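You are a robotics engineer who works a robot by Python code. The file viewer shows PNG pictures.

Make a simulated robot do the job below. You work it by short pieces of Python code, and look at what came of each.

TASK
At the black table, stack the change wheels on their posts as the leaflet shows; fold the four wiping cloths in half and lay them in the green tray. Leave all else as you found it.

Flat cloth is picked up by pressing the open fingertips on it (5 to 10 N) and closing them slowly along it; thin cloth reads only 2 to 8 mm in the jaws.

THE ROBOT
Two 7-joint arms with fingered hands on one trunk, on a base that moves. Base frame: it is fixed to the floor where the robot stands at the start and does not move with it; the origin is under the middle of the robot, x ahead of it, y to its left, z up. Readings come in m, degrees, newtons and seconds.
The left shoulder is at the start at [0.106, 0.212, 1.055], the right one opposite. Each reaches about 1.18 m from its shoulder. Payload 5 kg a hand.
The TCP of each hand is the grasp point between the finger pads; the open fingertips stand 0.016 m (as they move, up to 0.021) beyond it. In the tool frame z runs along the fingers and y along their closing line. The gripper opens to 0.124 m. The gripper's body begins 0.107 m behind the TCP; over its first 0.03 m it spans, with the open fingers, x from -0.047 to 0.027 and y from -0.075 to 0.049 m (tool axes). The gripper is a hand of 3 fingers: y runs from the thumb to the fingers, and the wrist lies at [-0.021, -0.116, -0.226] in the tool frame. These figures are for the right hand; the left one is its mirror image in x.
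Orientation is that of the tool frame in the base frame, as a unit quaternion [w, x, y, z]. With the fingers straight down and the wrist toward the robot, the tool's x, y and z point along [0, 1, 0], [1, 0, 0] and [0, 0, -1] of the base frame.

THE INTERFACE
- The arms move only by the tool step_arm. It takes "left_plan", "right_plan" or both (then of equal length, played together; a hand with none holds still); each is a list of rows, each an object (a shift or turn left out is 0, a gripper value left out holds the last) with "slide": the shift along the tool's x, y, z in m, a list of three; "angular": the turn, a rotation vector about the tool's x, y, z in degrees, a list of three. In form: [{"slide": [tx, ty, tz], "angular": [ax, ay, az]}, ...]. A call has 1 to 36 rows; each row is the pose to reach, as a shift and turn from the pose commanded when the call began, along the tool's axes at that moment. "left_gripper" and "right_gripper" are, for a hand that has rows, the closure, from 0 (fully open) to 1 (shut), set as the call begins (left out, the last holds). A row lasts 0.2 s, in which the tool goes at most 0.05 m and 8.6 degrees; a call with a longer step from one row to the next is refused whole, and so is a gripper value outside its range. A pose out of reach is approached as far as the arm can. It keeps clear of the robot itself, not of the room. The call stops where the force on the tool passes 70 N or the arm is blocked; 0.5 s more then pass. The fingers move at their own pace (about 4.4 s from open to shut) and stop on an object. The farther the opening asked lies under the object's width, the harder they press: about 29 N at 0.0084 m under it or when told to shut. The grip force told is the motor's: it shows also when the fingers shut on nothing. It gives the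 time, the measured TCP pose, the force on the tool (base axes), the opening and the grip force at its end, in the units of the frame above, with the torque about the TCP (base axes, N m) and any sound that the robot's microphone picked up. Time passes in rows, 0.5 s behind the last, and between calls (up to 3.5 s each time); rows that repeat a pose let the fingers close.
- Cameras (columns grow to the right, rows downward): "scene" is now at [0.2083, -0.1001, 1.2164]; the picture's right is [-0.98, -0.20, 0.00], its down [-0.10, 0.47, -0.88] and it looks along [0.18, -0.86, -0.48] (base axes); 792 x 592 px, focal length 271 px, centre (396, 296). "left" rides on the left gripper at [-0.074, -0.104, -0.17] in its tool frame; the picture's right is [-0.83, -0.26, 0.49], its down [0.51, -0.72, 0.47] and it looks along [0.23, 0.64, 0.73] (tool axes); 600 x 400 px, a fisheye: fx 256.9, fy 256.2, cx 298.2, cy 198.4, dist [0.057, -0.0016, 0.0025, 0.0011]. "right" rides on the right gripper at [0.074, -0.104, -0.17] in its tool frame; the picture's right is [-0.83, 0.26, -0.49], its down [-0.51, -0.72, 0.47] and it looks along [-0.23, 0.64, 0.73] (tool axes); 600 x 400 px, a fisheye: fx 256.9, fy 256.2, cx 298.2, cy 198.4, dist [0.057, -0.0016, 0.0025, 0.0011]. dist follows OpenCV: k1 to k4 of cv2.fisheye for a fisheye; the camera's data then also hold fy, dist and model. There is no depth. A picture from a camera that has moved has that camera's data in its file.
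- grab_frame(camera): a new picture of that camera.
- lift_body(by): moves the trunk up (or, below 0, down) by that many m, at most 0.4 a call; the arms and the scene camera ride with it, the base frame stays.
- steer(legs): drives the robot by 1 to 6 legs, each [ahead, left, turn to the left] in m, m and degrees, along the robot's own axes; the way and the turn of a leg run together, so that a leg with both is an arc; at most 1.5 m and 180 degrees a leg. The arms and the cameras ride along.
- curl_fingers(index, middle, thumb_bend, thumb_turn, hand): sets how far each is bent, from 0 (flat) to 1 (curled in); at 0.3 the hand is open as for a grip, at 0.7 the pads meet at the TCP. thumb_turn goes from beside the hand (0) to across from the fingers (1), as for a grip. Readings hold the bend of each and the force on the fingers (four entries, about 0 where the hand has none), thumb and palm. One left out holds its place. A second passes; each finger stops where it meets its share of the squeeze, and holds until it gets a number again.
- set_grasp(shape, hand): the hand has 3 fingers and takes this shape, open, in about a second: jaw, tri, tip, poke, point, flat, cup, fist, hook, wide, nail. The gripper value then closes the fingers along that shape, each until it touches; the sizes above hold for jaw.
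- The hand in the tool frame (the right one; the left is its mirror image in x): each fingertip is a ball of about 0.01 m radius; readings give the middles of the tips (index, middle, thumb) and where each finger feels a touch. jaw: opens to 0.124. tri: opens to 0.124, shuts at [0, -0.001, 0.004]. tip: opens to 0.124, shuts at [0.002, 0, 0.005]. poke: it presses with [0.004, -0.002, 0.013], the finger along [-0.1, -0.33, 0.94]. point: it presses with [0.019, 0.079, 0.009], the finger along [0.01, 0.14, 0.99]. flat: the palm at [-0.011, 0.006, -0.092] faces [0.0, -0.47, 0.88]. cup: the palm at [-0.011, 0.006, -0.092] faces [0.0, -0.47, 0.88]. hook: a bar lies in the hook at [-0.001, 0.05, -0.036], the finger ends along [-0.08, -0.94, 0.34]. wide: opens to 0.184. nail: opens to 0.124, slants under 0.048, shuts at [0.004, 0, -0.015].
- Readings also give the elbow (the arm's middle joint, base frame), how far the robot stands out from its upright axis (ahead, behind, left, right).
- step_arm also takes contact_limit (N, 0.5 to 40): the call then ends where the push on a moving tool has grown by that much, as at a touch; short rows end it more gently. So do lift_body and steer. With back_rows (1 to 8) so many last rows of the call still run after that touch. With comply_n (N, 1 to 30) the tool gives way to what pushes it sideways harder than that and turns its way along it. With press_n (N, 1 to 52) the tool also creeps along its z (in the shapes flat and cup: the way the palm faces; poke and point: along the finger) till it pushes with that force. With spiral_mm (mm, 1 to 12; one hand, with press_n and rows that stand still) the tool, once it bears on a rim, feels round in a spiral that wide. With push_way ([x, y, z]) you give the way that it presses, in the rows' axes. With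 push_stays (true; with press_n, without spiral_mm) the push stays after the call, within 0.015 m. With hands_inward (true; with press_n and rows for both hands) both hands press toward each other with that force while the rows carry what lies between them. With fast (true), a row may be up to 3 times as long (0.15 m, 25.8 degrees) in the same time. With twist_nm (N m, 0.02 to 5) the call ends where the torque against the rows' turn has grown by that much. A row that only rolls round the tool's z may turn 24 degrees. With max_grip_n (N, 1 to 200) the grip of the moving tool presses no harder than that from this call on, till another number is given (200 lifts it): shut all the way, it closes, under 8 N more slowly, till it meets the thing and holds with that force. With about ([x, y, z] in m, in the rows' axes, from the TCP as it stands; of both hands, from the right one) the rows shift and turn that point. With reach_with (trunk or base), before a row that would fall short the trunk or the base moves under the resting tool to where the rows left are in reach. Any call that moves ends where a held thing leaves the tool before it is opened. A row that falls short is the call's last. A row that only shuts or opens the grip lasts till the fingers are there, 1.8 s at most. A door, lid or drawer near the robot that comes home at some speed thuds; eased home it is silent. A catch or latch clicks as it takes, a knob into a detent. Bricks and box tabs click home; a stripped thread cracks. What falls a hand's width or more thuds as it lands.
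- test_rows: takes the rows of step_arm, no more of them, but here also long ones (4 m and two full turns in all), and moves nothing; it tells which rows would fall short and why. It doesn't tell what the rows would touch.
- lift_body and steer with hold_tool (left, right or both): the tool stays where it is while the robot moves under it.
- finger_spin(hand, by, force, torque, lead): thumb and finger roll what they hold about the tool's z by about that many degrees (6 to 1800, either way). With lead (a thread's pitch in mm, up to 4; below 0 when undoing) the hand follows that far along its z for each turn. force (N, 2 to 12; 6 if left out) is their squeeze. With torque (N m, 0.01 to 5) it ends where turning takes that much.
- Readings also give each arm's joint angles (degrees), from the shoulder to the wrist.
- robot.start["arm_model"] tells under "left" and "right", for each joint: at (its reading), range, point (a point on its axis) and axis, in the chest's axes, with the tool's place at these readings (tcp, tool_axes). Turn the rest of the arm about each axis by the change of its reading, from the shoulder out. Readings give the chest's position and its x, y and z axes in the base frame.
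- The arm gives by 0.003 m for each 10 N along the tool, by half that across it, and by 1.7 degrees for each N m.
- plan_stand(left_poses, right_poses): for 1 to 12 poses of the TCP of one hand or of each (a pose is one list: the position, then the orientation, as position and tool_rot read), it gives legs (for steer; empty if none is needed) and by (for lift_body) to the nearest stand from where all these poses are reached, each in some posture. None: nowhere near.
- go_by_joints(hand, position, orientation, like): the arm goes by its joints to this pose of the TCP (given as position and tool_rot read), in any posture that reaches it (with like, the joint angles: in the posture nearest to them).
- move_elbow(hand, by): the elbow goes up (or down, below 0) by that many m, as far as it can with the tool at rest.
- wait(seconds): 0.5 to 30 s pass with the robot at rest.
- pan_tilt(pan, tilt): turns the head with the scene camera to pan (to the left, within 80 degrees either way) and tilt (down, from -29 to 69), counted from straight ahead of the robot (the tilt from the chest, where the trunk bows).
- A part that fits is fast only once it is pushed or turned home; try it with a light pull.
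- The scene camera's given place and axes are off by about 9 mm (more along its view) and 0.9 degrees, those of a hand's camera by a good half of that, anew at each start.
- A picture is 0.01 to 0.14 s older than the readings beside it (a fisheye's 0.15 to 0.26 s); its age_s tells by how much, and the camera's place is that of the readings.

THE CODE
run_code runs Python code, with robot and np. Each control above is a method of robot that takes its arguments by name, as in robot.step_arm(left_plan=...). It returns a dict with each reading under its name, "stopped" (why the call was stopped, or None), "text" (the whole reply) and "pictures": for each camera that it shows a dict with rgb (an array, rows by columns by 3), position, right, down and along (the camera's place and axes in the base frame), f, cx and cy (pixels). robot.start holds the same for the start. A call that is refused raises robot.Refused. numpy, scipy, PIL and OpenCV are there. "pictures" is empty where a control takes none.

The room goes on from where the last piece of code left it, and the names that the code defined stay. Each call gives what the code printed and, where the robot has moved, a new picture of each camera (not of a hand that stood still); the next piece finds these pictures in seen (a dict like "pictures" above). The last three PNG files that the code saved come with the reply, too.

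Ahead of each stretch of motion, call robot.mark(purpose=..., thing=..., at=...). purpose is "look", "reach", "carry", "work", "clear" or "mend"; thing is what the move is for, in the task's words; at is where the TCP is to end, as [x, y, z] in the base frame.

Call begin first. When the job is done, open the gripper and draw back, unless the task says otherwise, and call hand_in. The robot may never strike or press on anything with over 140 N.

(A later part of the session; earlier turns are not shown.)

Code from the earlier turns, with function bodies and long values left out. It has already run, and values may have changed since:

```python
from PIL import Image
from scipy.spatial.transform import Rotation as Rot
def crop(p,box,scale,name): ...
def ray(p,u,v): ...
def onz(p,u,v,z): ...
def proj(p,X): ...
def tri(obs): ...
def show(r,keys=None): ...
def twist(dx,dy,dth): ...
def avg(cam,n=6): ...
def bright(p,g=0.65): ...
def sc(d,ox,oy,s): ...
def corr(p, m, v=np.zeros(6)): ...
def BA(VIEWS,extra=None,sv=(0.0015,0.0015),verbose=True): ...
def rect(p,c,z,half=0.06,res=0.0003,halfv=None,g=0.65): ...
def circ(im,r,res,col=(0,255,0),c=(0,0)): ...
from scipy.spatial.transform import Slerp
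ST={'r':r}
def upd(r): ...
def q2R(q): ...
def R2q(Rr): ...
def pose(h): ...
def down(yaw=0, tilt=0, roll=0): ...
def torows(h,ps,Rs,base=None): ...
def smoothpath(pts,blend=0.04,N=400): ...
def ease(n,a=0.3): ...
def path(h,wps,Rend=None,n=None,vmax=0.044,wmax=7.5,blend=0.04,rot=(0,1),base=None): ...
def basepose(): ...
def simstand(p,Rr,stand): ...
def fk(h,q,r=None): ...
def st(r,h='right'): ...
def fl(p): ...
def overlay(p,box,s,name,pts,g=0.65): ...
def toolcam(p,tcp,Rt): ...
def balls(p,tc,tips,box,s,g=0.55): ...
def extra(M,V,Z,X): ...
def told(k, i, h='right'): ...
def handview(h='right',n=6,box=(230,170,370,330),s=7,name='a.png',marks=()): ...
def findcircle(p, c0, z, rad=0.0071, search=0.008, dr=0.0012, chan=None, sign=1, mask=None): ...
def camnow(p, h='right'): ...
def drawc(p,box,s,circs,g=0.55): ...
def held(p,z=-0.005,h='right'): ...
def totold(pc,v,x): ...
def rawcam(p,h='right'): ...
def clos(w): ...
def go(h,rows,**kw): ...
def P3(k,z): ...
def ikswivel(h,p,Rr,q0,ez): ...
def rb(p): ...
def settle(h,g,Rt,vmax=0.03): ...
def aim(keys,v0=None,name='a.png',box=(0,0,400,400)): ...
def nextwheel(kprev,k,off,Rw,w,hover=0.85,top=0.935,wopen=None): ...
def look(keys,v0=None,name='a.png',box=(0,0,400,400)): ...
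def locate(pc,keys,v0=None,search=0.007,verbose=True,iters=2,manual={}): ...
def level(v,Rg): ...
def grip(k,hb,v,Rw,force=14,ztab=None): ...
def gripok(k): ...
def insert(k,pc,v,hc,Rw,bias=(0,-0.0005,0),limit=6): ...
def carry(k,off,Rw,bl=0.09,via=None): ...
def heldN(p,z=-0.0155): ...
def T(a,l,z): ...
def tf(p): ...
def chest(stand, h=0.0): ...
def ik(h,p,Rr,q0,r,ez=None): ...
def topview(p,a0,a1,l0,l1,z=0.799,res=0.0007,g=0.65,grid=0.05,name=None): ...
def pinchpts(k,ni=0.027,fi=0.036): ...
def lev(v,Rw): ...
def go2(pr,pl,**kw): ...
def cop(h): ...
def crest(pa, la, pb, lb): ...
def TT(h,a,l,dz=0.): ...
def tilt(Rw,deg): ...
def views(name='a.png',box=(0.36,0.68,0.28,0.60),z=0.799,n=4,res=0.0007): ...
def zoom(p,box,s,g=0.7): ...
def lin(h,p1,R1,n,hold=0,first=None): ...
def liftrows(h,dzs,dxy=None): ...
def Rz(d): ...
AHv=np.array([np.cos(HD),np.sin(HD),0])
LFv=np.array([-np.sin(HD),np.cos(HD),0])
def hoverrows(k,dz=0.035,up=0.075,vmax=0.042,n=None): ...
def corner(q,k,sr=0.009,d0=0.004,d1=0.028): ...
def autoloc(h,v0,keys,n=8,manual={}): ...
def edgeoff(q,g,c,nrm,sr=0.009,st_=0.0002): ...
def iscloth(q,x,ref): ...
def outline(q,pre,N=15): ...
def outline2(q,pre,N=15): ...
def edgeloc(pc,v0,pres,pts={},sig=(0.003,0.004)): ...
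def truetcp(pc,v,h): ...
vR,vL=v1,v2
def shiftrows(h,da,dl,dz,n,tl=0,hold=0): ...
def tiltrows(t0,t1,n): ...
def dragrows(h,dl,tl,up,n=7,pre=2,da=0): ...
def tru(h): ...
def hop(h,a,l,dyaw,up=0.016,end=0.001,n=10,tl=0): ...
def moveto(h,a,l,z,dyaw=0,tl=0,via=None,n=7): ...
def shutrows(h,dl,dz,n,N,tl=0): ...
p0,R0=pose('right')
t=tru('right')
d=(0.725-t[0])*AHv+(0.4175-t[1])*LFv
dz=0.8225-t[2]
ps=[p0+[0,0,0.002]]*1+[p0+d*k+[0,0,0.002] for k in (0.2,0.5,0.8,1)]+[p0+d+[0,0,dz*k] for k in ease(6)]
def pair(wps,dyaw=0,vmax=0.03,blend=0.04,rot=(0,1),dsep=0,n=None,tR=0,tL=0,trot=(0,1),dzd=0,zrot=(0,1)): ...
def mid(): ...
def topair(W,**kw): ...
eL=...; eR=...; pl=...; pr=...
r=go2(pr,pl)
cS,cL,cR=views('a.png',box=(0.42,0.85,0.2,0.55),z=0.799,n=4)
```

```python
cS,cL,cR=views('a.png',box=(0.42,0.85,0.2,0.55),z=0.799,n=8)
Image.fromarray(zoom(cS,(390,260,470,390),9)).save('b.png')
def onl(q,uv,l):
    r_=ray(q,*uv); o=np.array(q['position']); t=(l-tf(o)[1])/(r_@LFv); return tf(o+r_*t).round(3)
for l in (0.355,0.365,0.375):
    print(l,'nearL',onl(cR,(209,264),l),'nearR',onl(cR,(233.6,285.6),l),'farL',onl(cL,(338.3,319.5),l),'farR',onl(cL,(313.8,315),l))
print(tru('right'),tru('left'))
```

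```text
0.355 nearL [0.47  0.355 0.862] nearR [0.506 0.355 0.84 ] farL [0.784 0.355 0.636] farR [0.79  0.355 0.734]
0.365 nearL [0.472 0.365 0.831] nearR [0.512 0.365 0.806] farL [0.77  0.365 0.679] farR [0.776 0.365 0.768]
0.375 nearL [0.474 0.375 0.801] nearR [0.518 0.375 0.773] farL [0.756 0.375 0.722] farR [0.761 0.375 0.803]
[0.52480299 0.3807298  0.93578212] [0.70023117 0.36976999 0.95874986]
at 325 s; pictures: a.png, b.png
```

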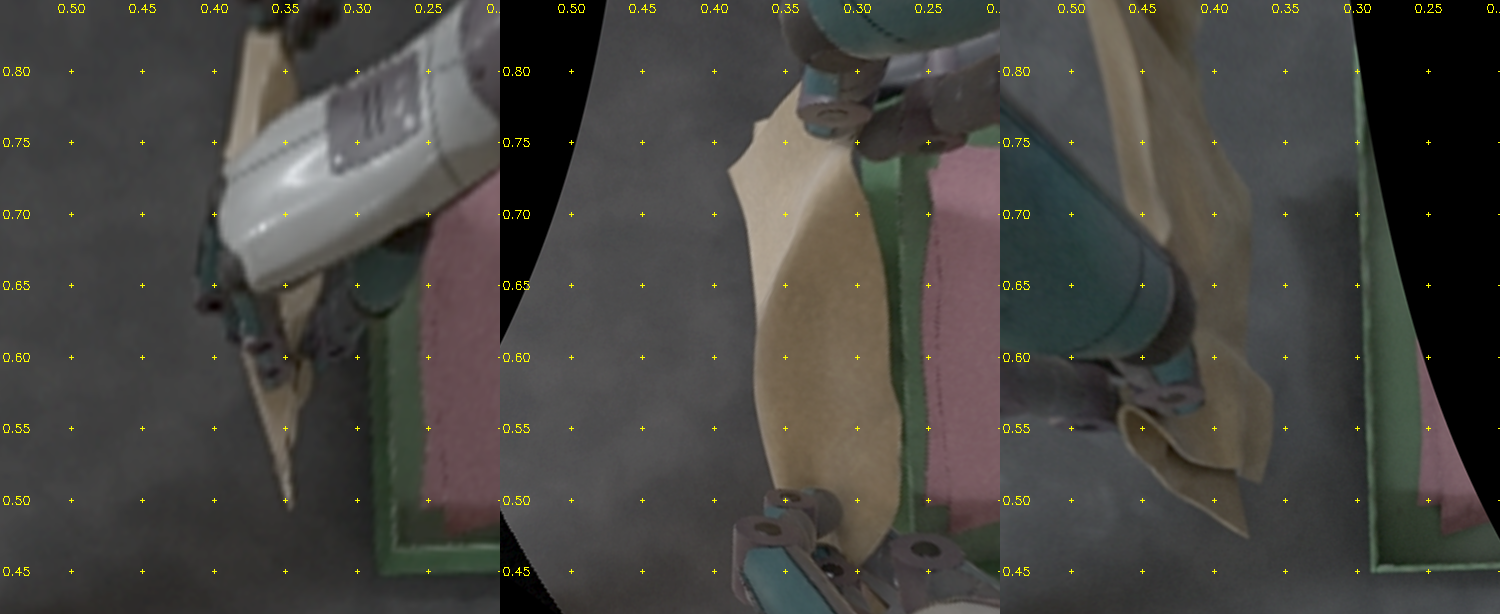

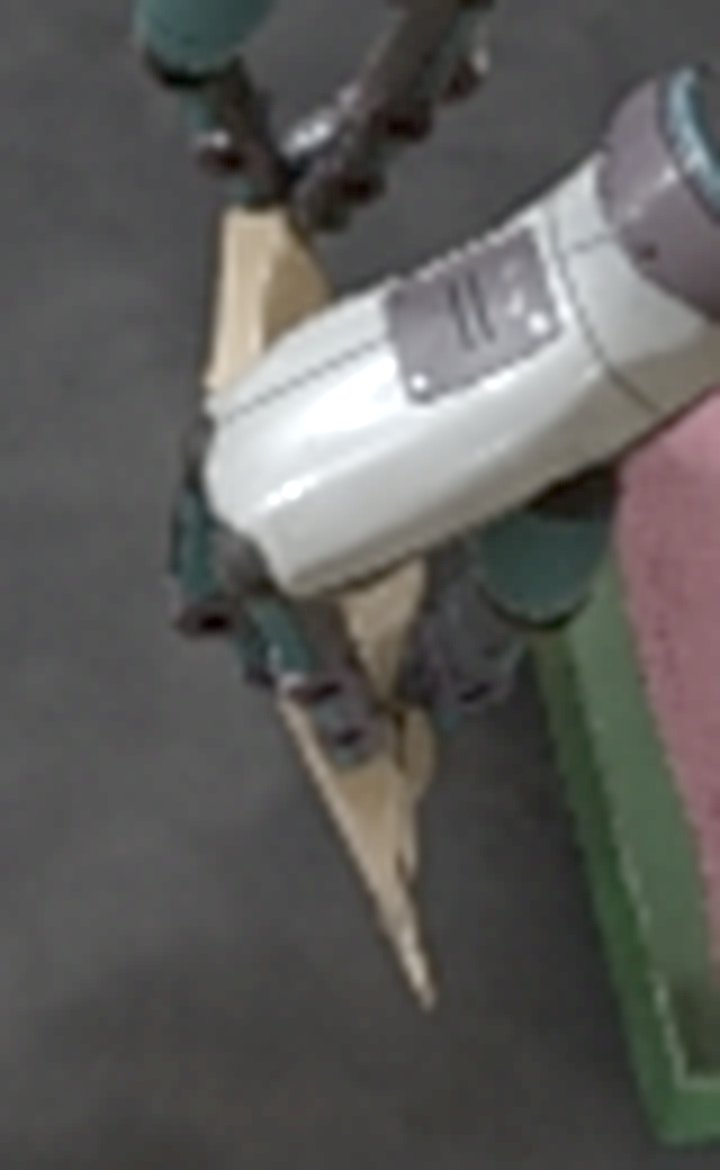

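```python
W=[(0.612,0.30,0.935),(0.612,0.268,0.918),(0.613,0.222,0.897),(0.614,0.187,0.868),(0.615,0.170,0.835)]
pr,pl,eR,eL=topair(W,dyaw=-8,rot=(0.35,0.85),dzd=-0.023,zrot=(0.55,1),dsep=0.003,vmax=0.02,blend=0.02,tR=-14,tL=4,trot=(0.5,1))
print(len(pr),tf(eR),tf(eL))
robot.mark(purpose='carry',thing='folded tan wiping cloth into the green tray',at=[float(v) for v in eR])
r=go2(pr,pl)
print(tru('right'),tru('left'))
cS,cL,cR=views('a.png',box=(0.42,0.80,0.04,0.36),z=0.808)
Image.fromarray(zoom(cL,(200,60,600,400),3)).save('b.png')
Image.fromarray(zoom(cR,(160,140,480,400),4)).save('c.png')
```

```text
16 [0.52350621 0.17401883 0.82873401] [0.6999966  0.15537219 0.83163401]
t 328.7 stopped None | pos [0.1514, -0.8077, 0.8276] F [-0.2, 0.5, 0.4] T [-0.11, 0.04, -0.08] w 0.0 g 11.8
   tips [[0.0074, 0.0022, 0.0055], [-0.0157, 0.0041, 0.0059], [-0.0004, -0.0161, 0.0044]] ff [0.1, 0.1, 0.0, 0.0, 0.1, 0.0] q [38.7, 51.6, -44.5, 94.8, 104.8, -67.5, -78.8] elbow [-0.1821, -0.4339, 1.091]
t 328.7 stopped None | pos [0.1599, -0.984, 0.8319] F [0.2, -0.5, 0.7] T [0.13, -0.07, -0.04] w 0.0 g 28.5
   tips [[-0.009, 0.0009, 0.0044], [0.013, 0.0002, 0.0036], [0.0006, -0.0161, 0.0022]] ff [0.0, 0.0, 0.1, 0.0, 0.0, 0.0] q [64.8, 4.3, -62.8, 61.1, 69.8, -64.2, -43.0] elbow [0.59, -0.708, 1.0889]
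[0.52572288 0.1876997  0.83437756] [0.70339073 0.15188242 0.83513984]
at 329 s; pictures: scene, right, left, a.png, b.png, c.png
```

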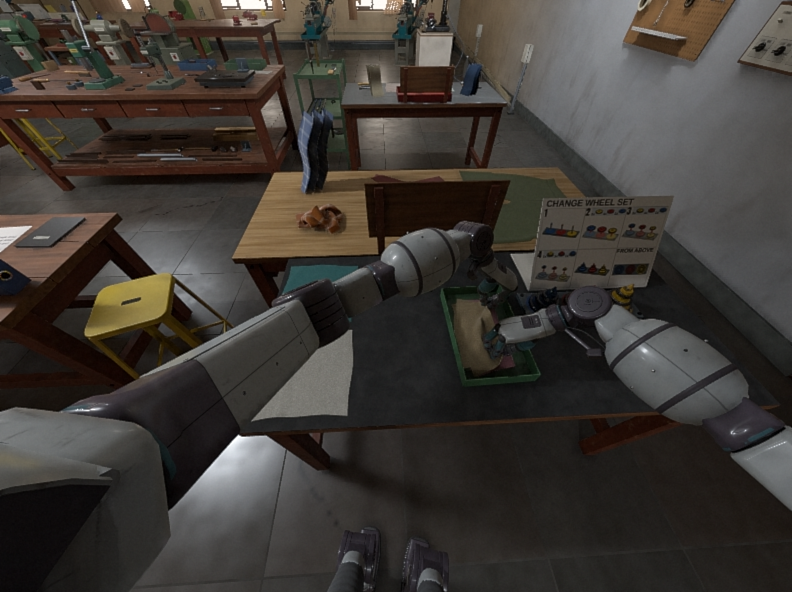

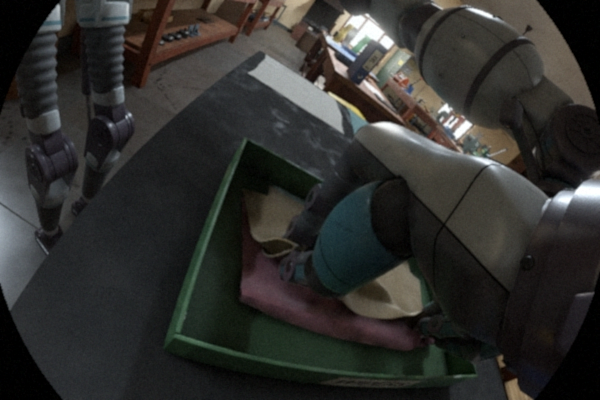

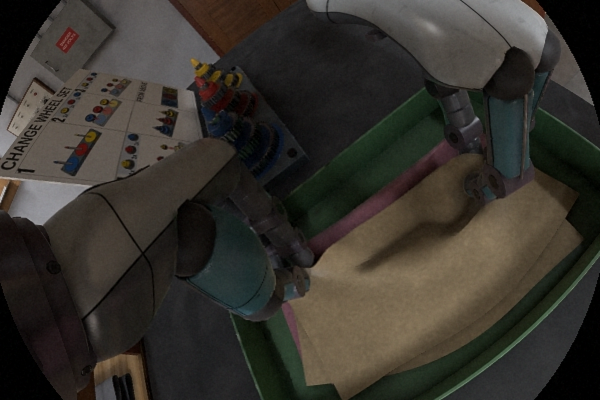

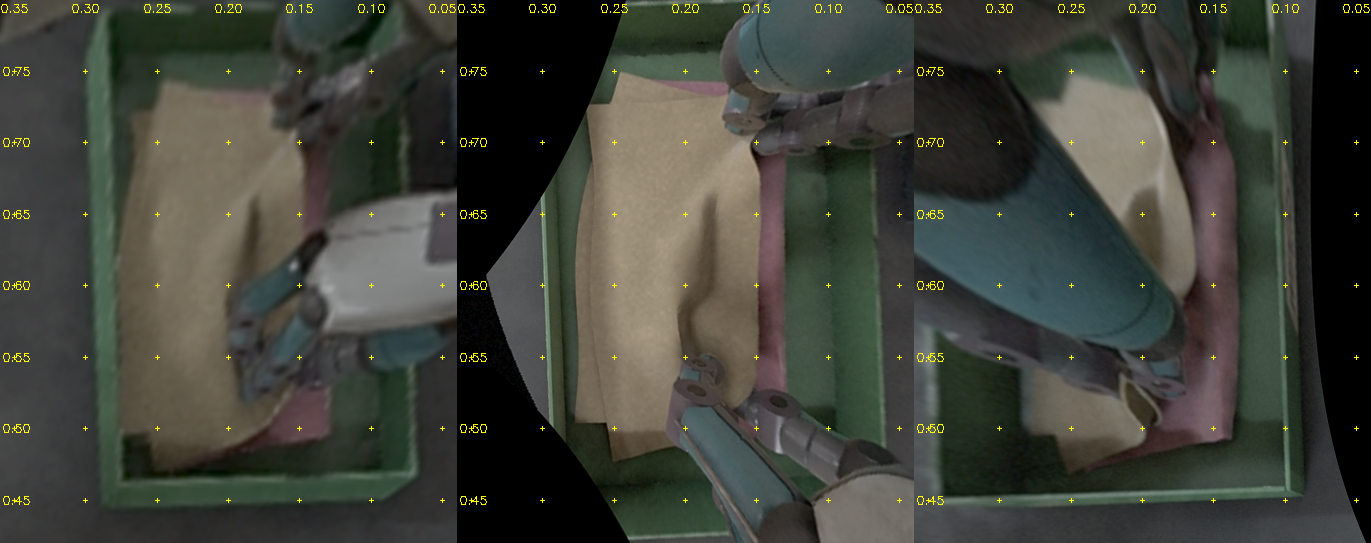

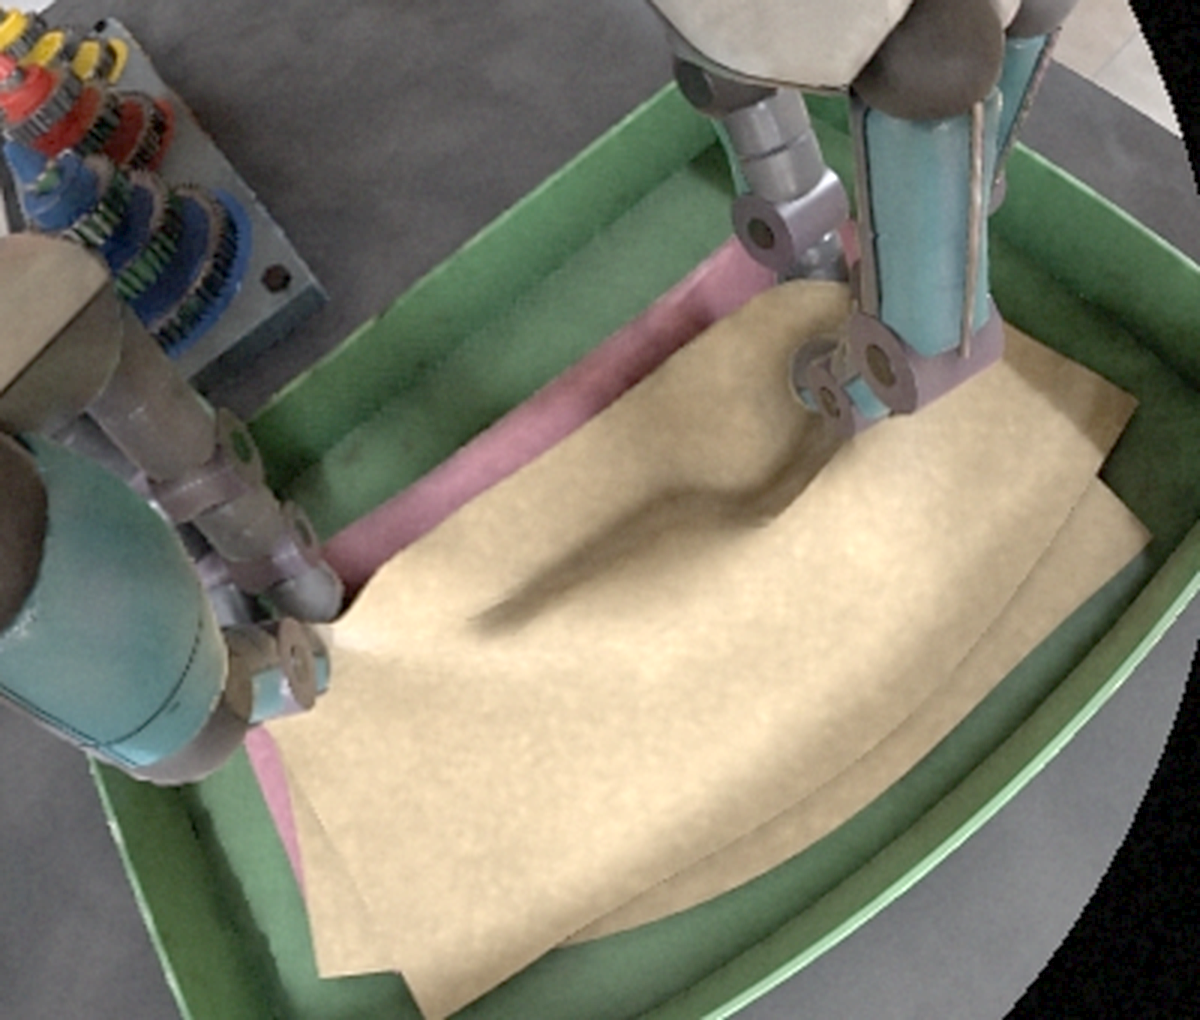

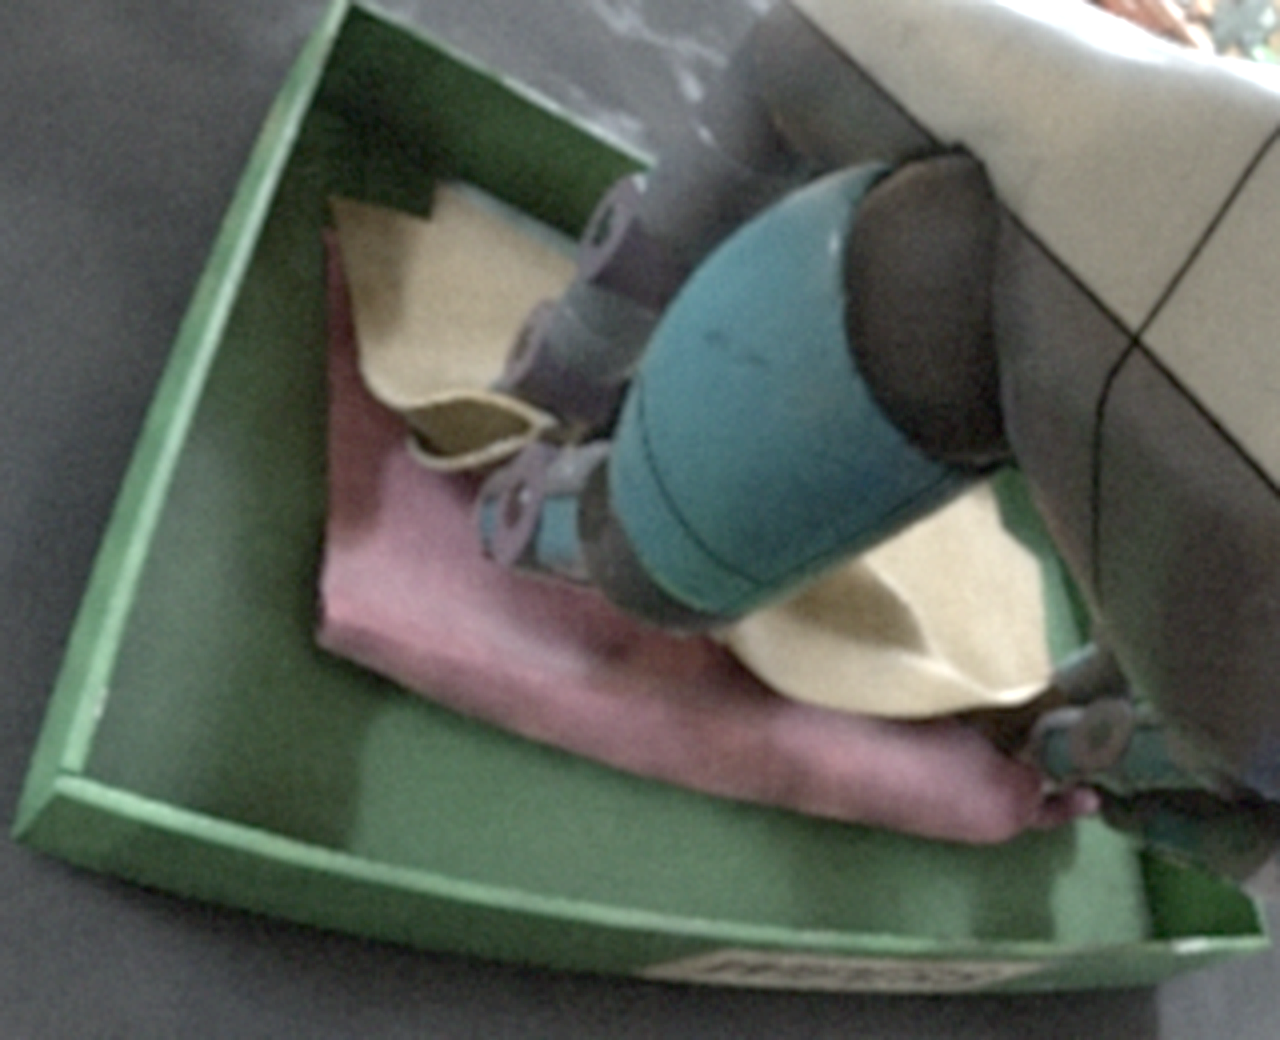

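```python
# present true tilt of the left hand from balance: about -1.0+4 = +3
p0,R0=pose('left'); t=tru('left'); R1=tilt(Rz(5)*R0,-19)
tipL=np.array([0,-0.055,0.003])
ball=T(0.712,0.262,0.803+0.010+0.014); e_true=ball-R1.apply(tipL); e=p0+(e_true-T(*t))
print(tf(e_true))
sl=Slerp([0,1],Rot.concatenate([R0,R1])); n=15; ps=[];Rs=[]
for i in range(1,n+1):
    u=i/n; s=np.clip((u-0.25)/0.65,0,1); s=s*s*(3-2*s); zb=0.022*np.sin(np.pi*np.clip((u-0.13)/0.87,0,1))**0.8
    ps.append(p0+(e-p0)*s+[0,0,zb]); Rs.append(sl(s))
robot.mark(purpose='mend',thing='straighten the top layer of the tan wiping cloth',at=[float(v) for v in e])
r=go('left',torows('left',ps,Rs),left_gripper=clos(0.09)); st(r,'left')
cS,cL,cR=views('a.png',box=(0.42,0.80,0.04,0.36),z=0.805,n=6)
Image.fromarray(zoom(cL,(200,60,600,400),3)).save('b.png')
Image.fromarray(zoom(cR,(160,140,480,400),4)).save('c.png')
```

```text
[0.70958316 0.2099368  0.84482084]
t 333.0 stopped None | pos [0.216, -0.9807, 0.8434] F [-4.9, -0.8, 4.4] T [0.15, -0.26, -0.04] w 0.0898 g 0.1
   tips [[-0.0079, 0.0538, 0.005], [0.0161, 0.0546, 0.0042], [0.0001, -0.0538, 0.004]] ff [0.0, 0.1, 0.0, 0.0, 6.1, 0.0] q [54.8, 15.0, -53.0, 73.2, 79.8, -54.5, -50.7] elbow [0.685, -0.6571, 1.035]
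   extra {'left_touch': [None, None, [-0.0012, -0.0683, -0.0116]]}
at 333 s; pictures: scene, left, a.png, b.png, c.png
```

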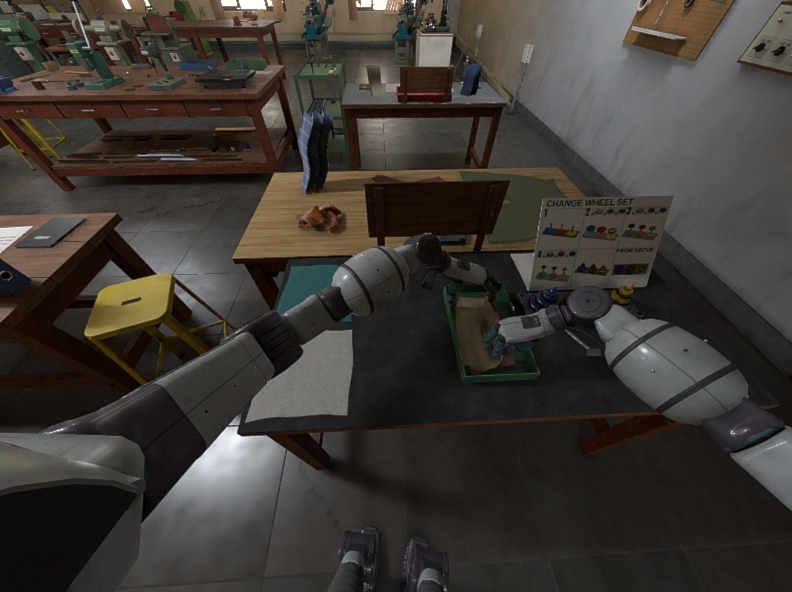

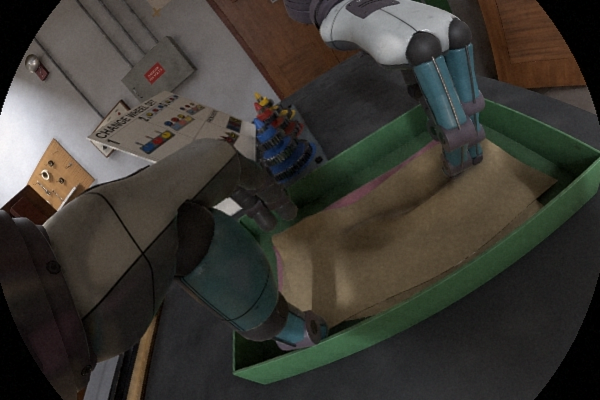

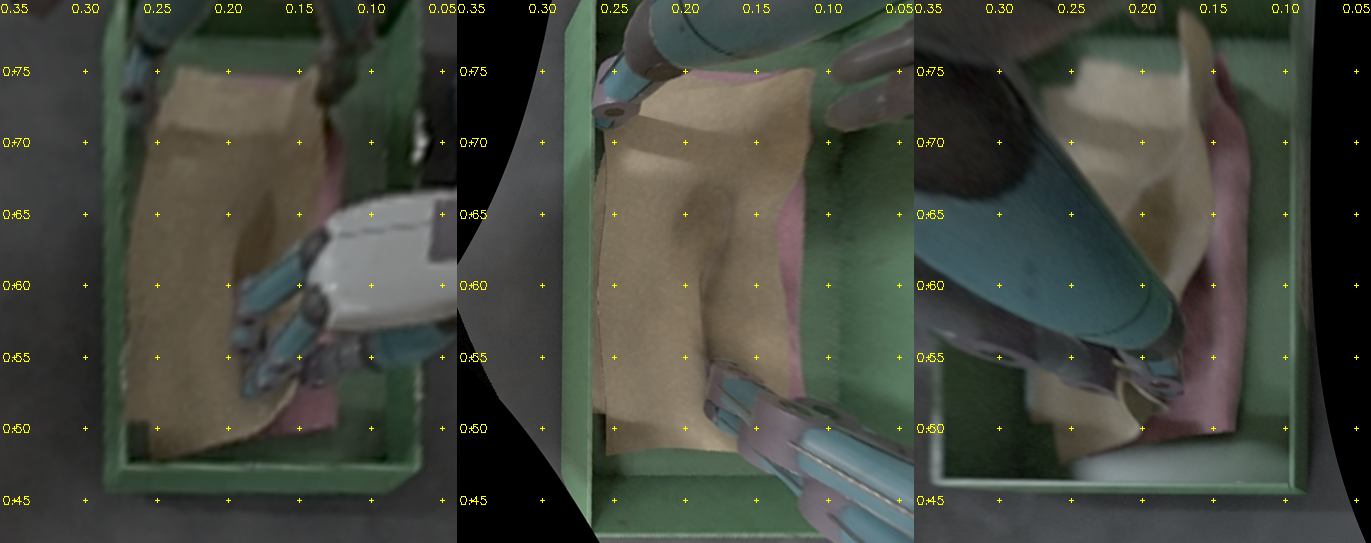

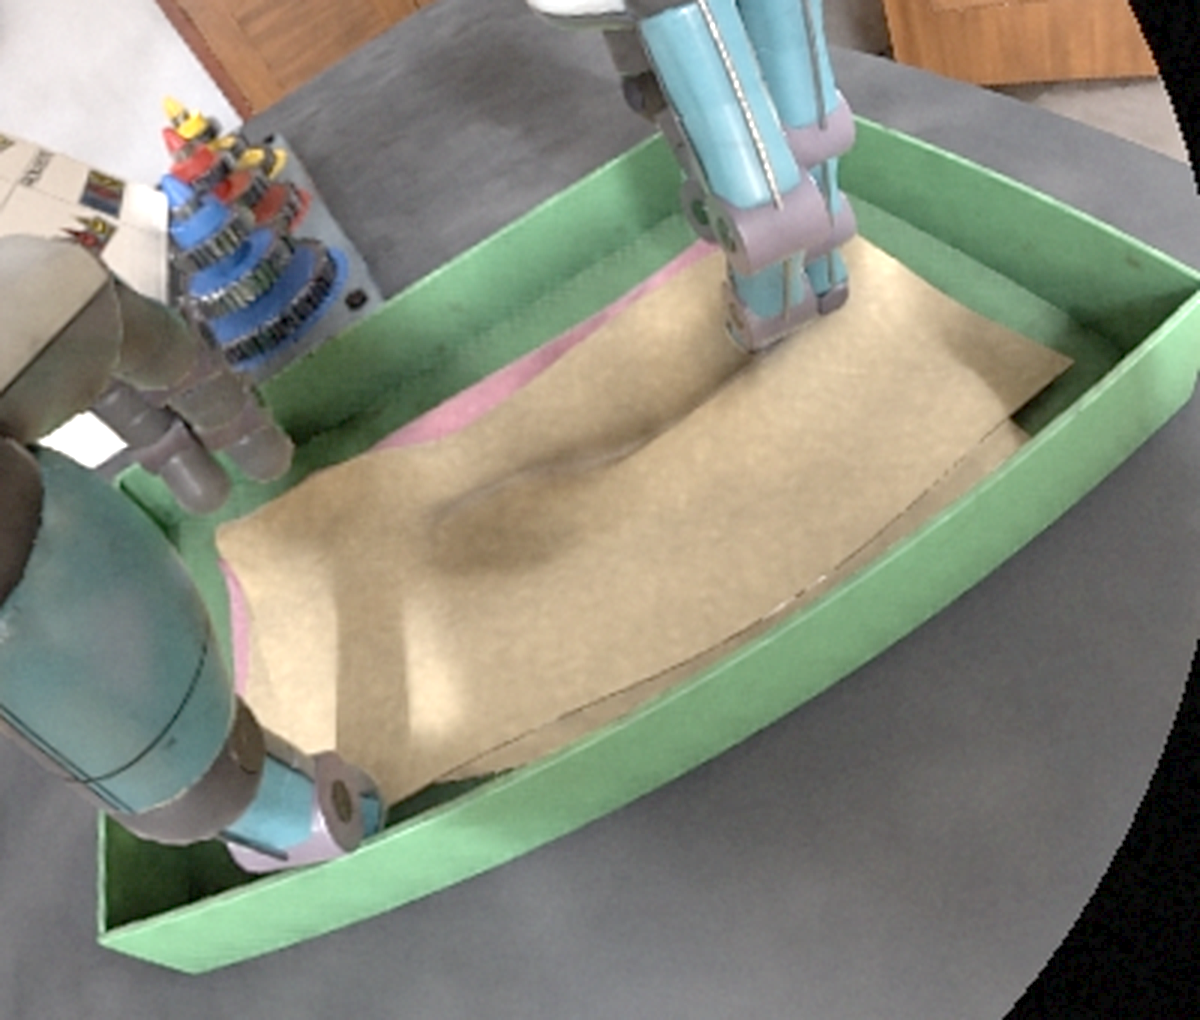

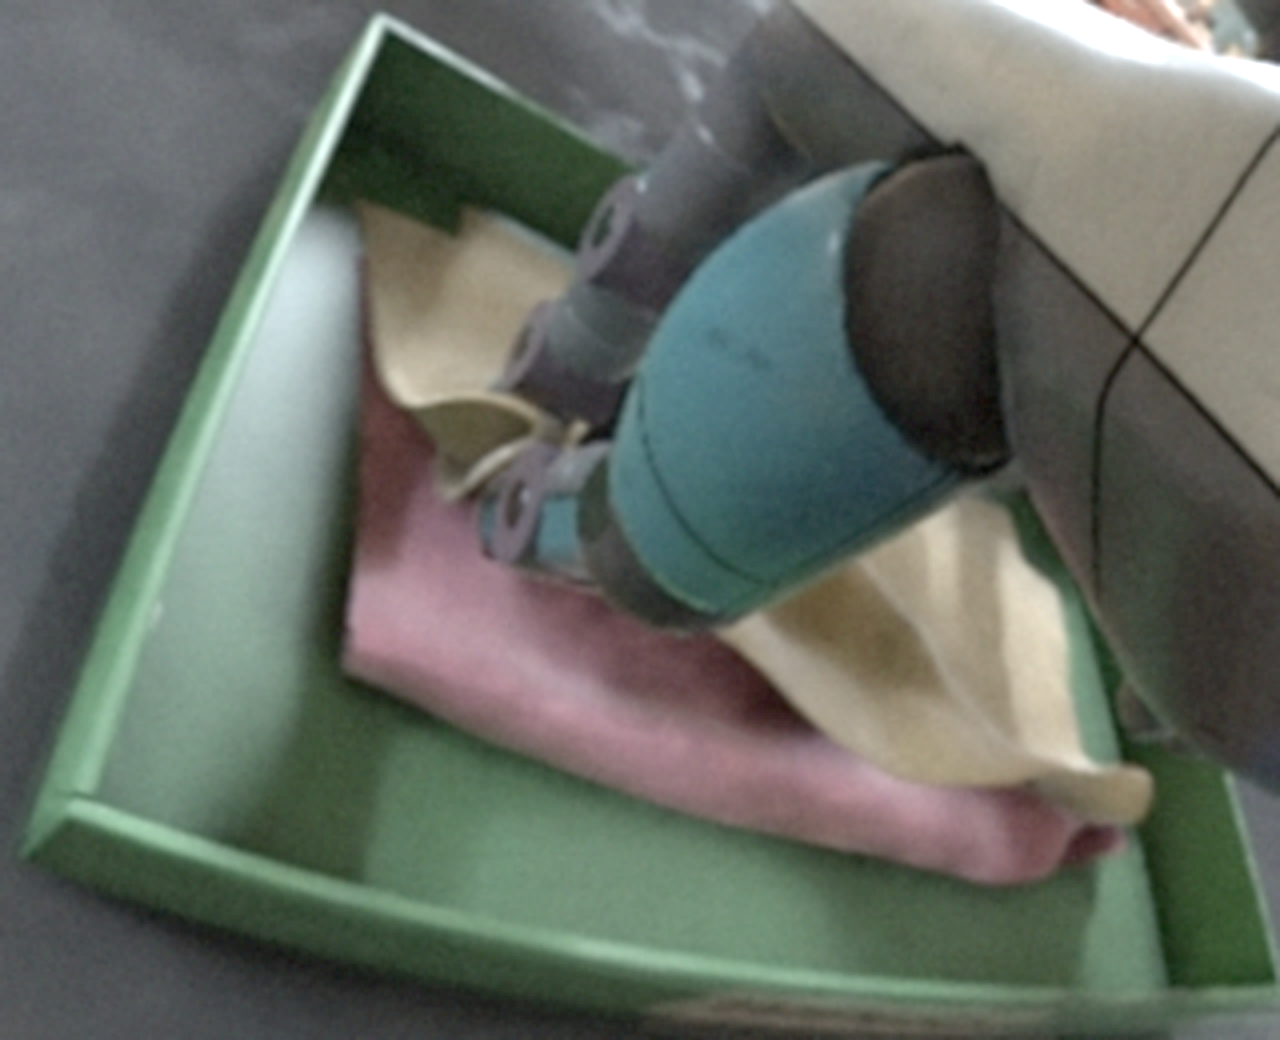

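```python
robot.mark(purpose='mend',thing='straighten the top layer of the tan wiping cloth',at=[float(v) for v in pose('left')[0]-0.012*LFv])
r=go('left',shiftrows('left',0.004,-0.0125,0.001,3)); st(r,'left')
cS,cL,cR=views('a.png',box=(0.62,0.80,0.12,0.32),z=0.805,n=8,res=0.0004)
def tips(h):
    pc=camnow({'rgb':None},h); v=vR if h=='right' else vL; p=truetcp(pc,v,h); R=Rot.from_rotvec(v[3:])*pose(h)[1]
    return [p+R.apply(x) for x in ST['r'][h+'_fingertips']]
print([tf(x).round(4) for x in tips('left')])
th=tips('left')[2]; fl_=th.copy(); fl_[2]=0.805
overlay(cL,(220,220,420,400),6,'b.png',{'th':th,'floor':fl_})
Image.fromarray(zoom(cS,(430,270,530,400),8)).save('c.png')
```

```text
t 334.4 stopped None | pos [0.2063, -0.987, 0.8425] F [-0.1, -0.6, 0.2] T [0.14, -0.06, -0.06] w 0.0905 g 0.1
   tips [[-0.0079, 0.0538, 0.005], [0.0161, 0.0546, 0.0042], [0.0001, -0.0567, 0.0044]] ff [0.0, 0.0, 0.0, 0.0, 0.1, 0.1] q [55.2, 13.6, -52.8, 71.1, 80.0, -54.3, -51.7] elbow [0.6739, -0.6601, 1.0371]
[array([0.7035, 0.1447, 0.8557]), array([0.7275, 0.1431, 0.8567]), array([0.716 , 0.2507, 0.8261])]
at 335 s; pictures: scene, left, a.png, b.png, c.png
```

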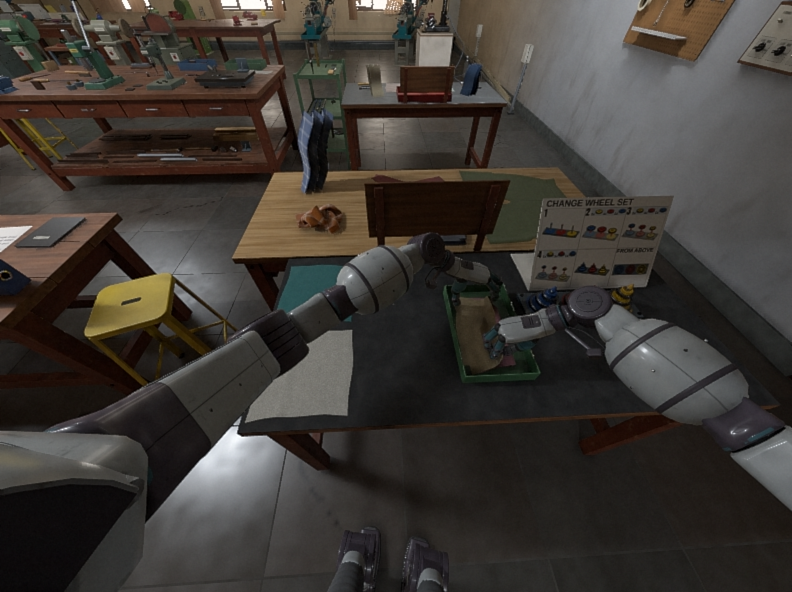

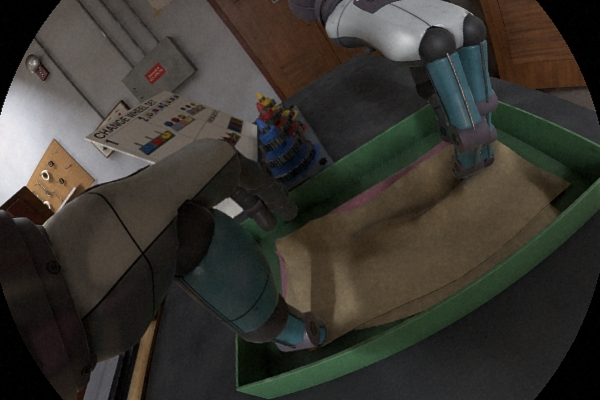

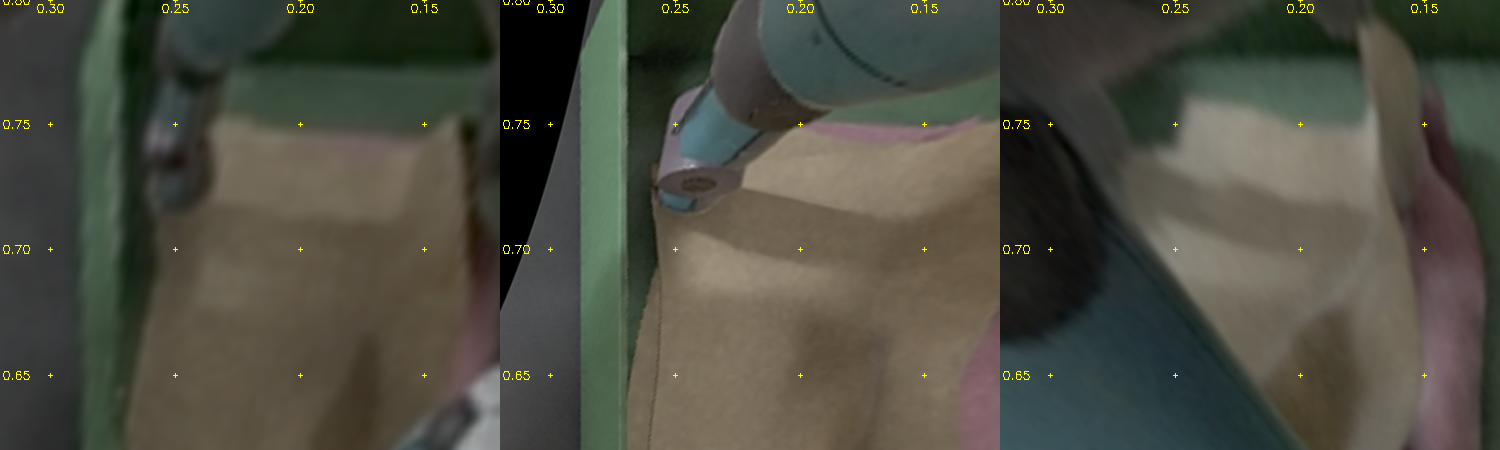

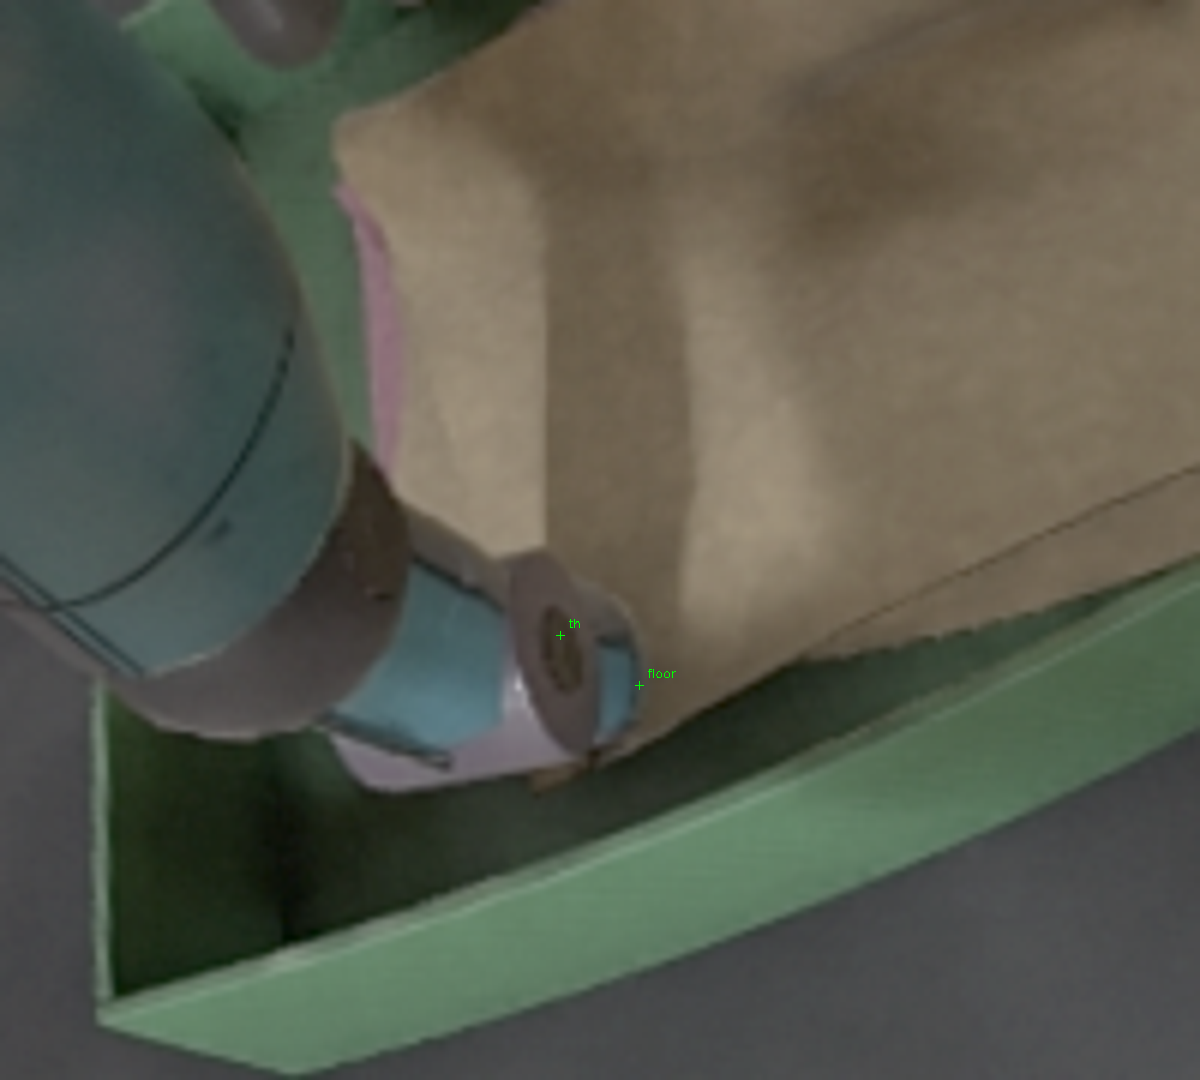

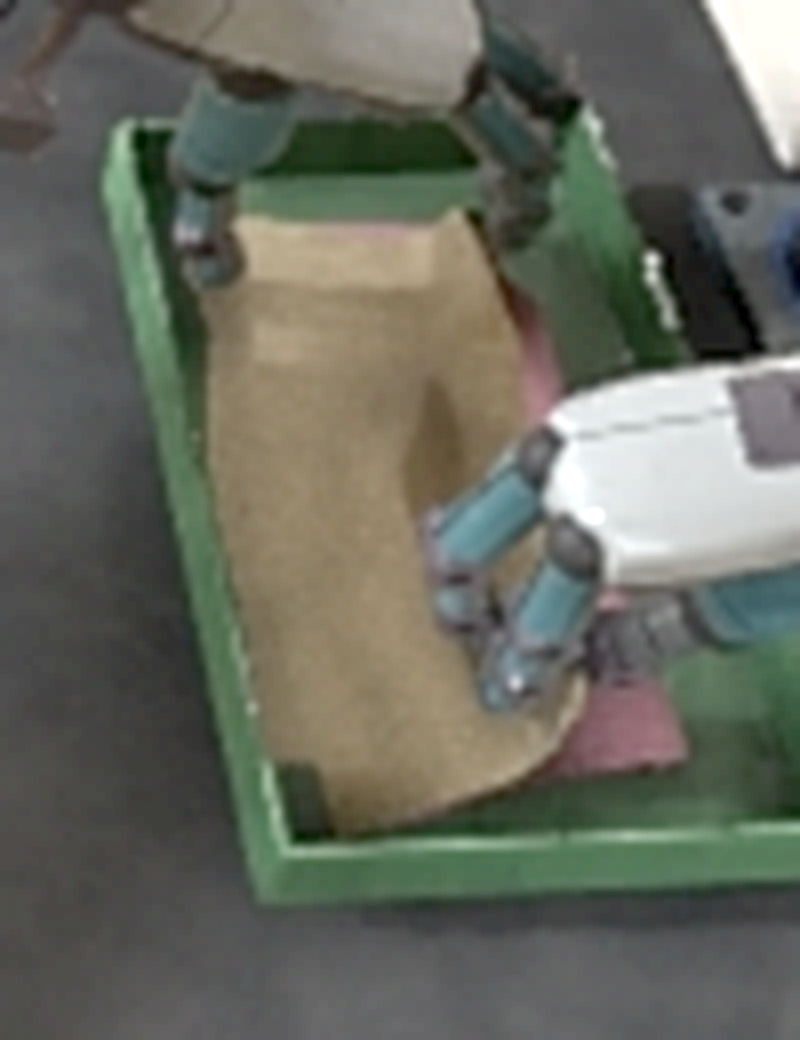

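```python
p0,R0=pose('left'); d=0.008*AHv+0.003*LFv
ps=[p0+d*0.6-[0,0,0.002],p0+d-[0,0,0.005]]+[p0+d-[0,0,z] for z in (0.0075,0.009,0.0102,0.0112,0.012,0.0128,0.0136,0.0144,0.0152,0.016)]
r=go('left',torows('left',ps,[R0]*len(ps)),contact_limit=1.2); st(r,'left'); print(tf(tips('left')[2]))
if r['stopped']:
    r=go('left',shiftrows('left',0.023,-0.003,0,6)); st(r,'left'); print(tf(tips('left')[2]))
cS,cL,cR=views('a.png',box=(0.44,0.80,0.08,0.32),z=0.806,n=6,res=0.0005)
Image.fromarray(zoom(cL,(200,60,600,400),3)).save('b.png')
Image.fromarray(zoom(cR,(160,140,480,400),4)).save('c.png')
```

```text
t 336.7 stopped stopped in row 8 (left hand): the force on the tool changed by as much as was asked; the commanded pose now lies on the row's line, as far along as the tool got | pos [0.2106, -0.9948, 0.8319] F [-0.2, -0.1, 0.1] T [0.01, -0.02, -0.01] w 0.0901 g 0.0
   tips [[-0.0079, 0.0538, 0.005], [0.0161, 0.0546, 0.0042], [0.0004, -0.0564, 0.004]] ff [0.0, 0.1, 0.0, 0.0, 0.1, 0.0] q [55.2, 13.0, -52.3, 68.7, 80.9, -54.3, -54.2] elbow [0.6689, -0.6611, 1.0358]
   extra {'stopped in row 8 (left hand)': "the force on the tool changed by as much as was asked; the commanded pose now lies on the row's line, as far along as the tool got"}
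[0.72453919 0.25356084 0.81602256]
t 338.3 stopped None | pos [0.2106, -1.0173, 0.8319] F [-0.2, 0.6, 0.9] T [-0.01, -0.09, 0.03] w 0.09 g 0.0
   tips [[-0.0079, 0.0538, 0.005], [0.0161, 0.0546, 0.0042], [0.0004, -0.0564, 0.004]] ff [0.0, 0.1, 0.0, 0.0, 0.1, 0.0] q [56.9, 11.2, -51.4, 63.6, 82.4, -55.1, -57.4] elbow [0.6529, -0.6711, 1.0449]
[0.74677433 0.25011866 0.81602256]
at 338 s; pictures: scene, left, a.png, b.png, c.png
```

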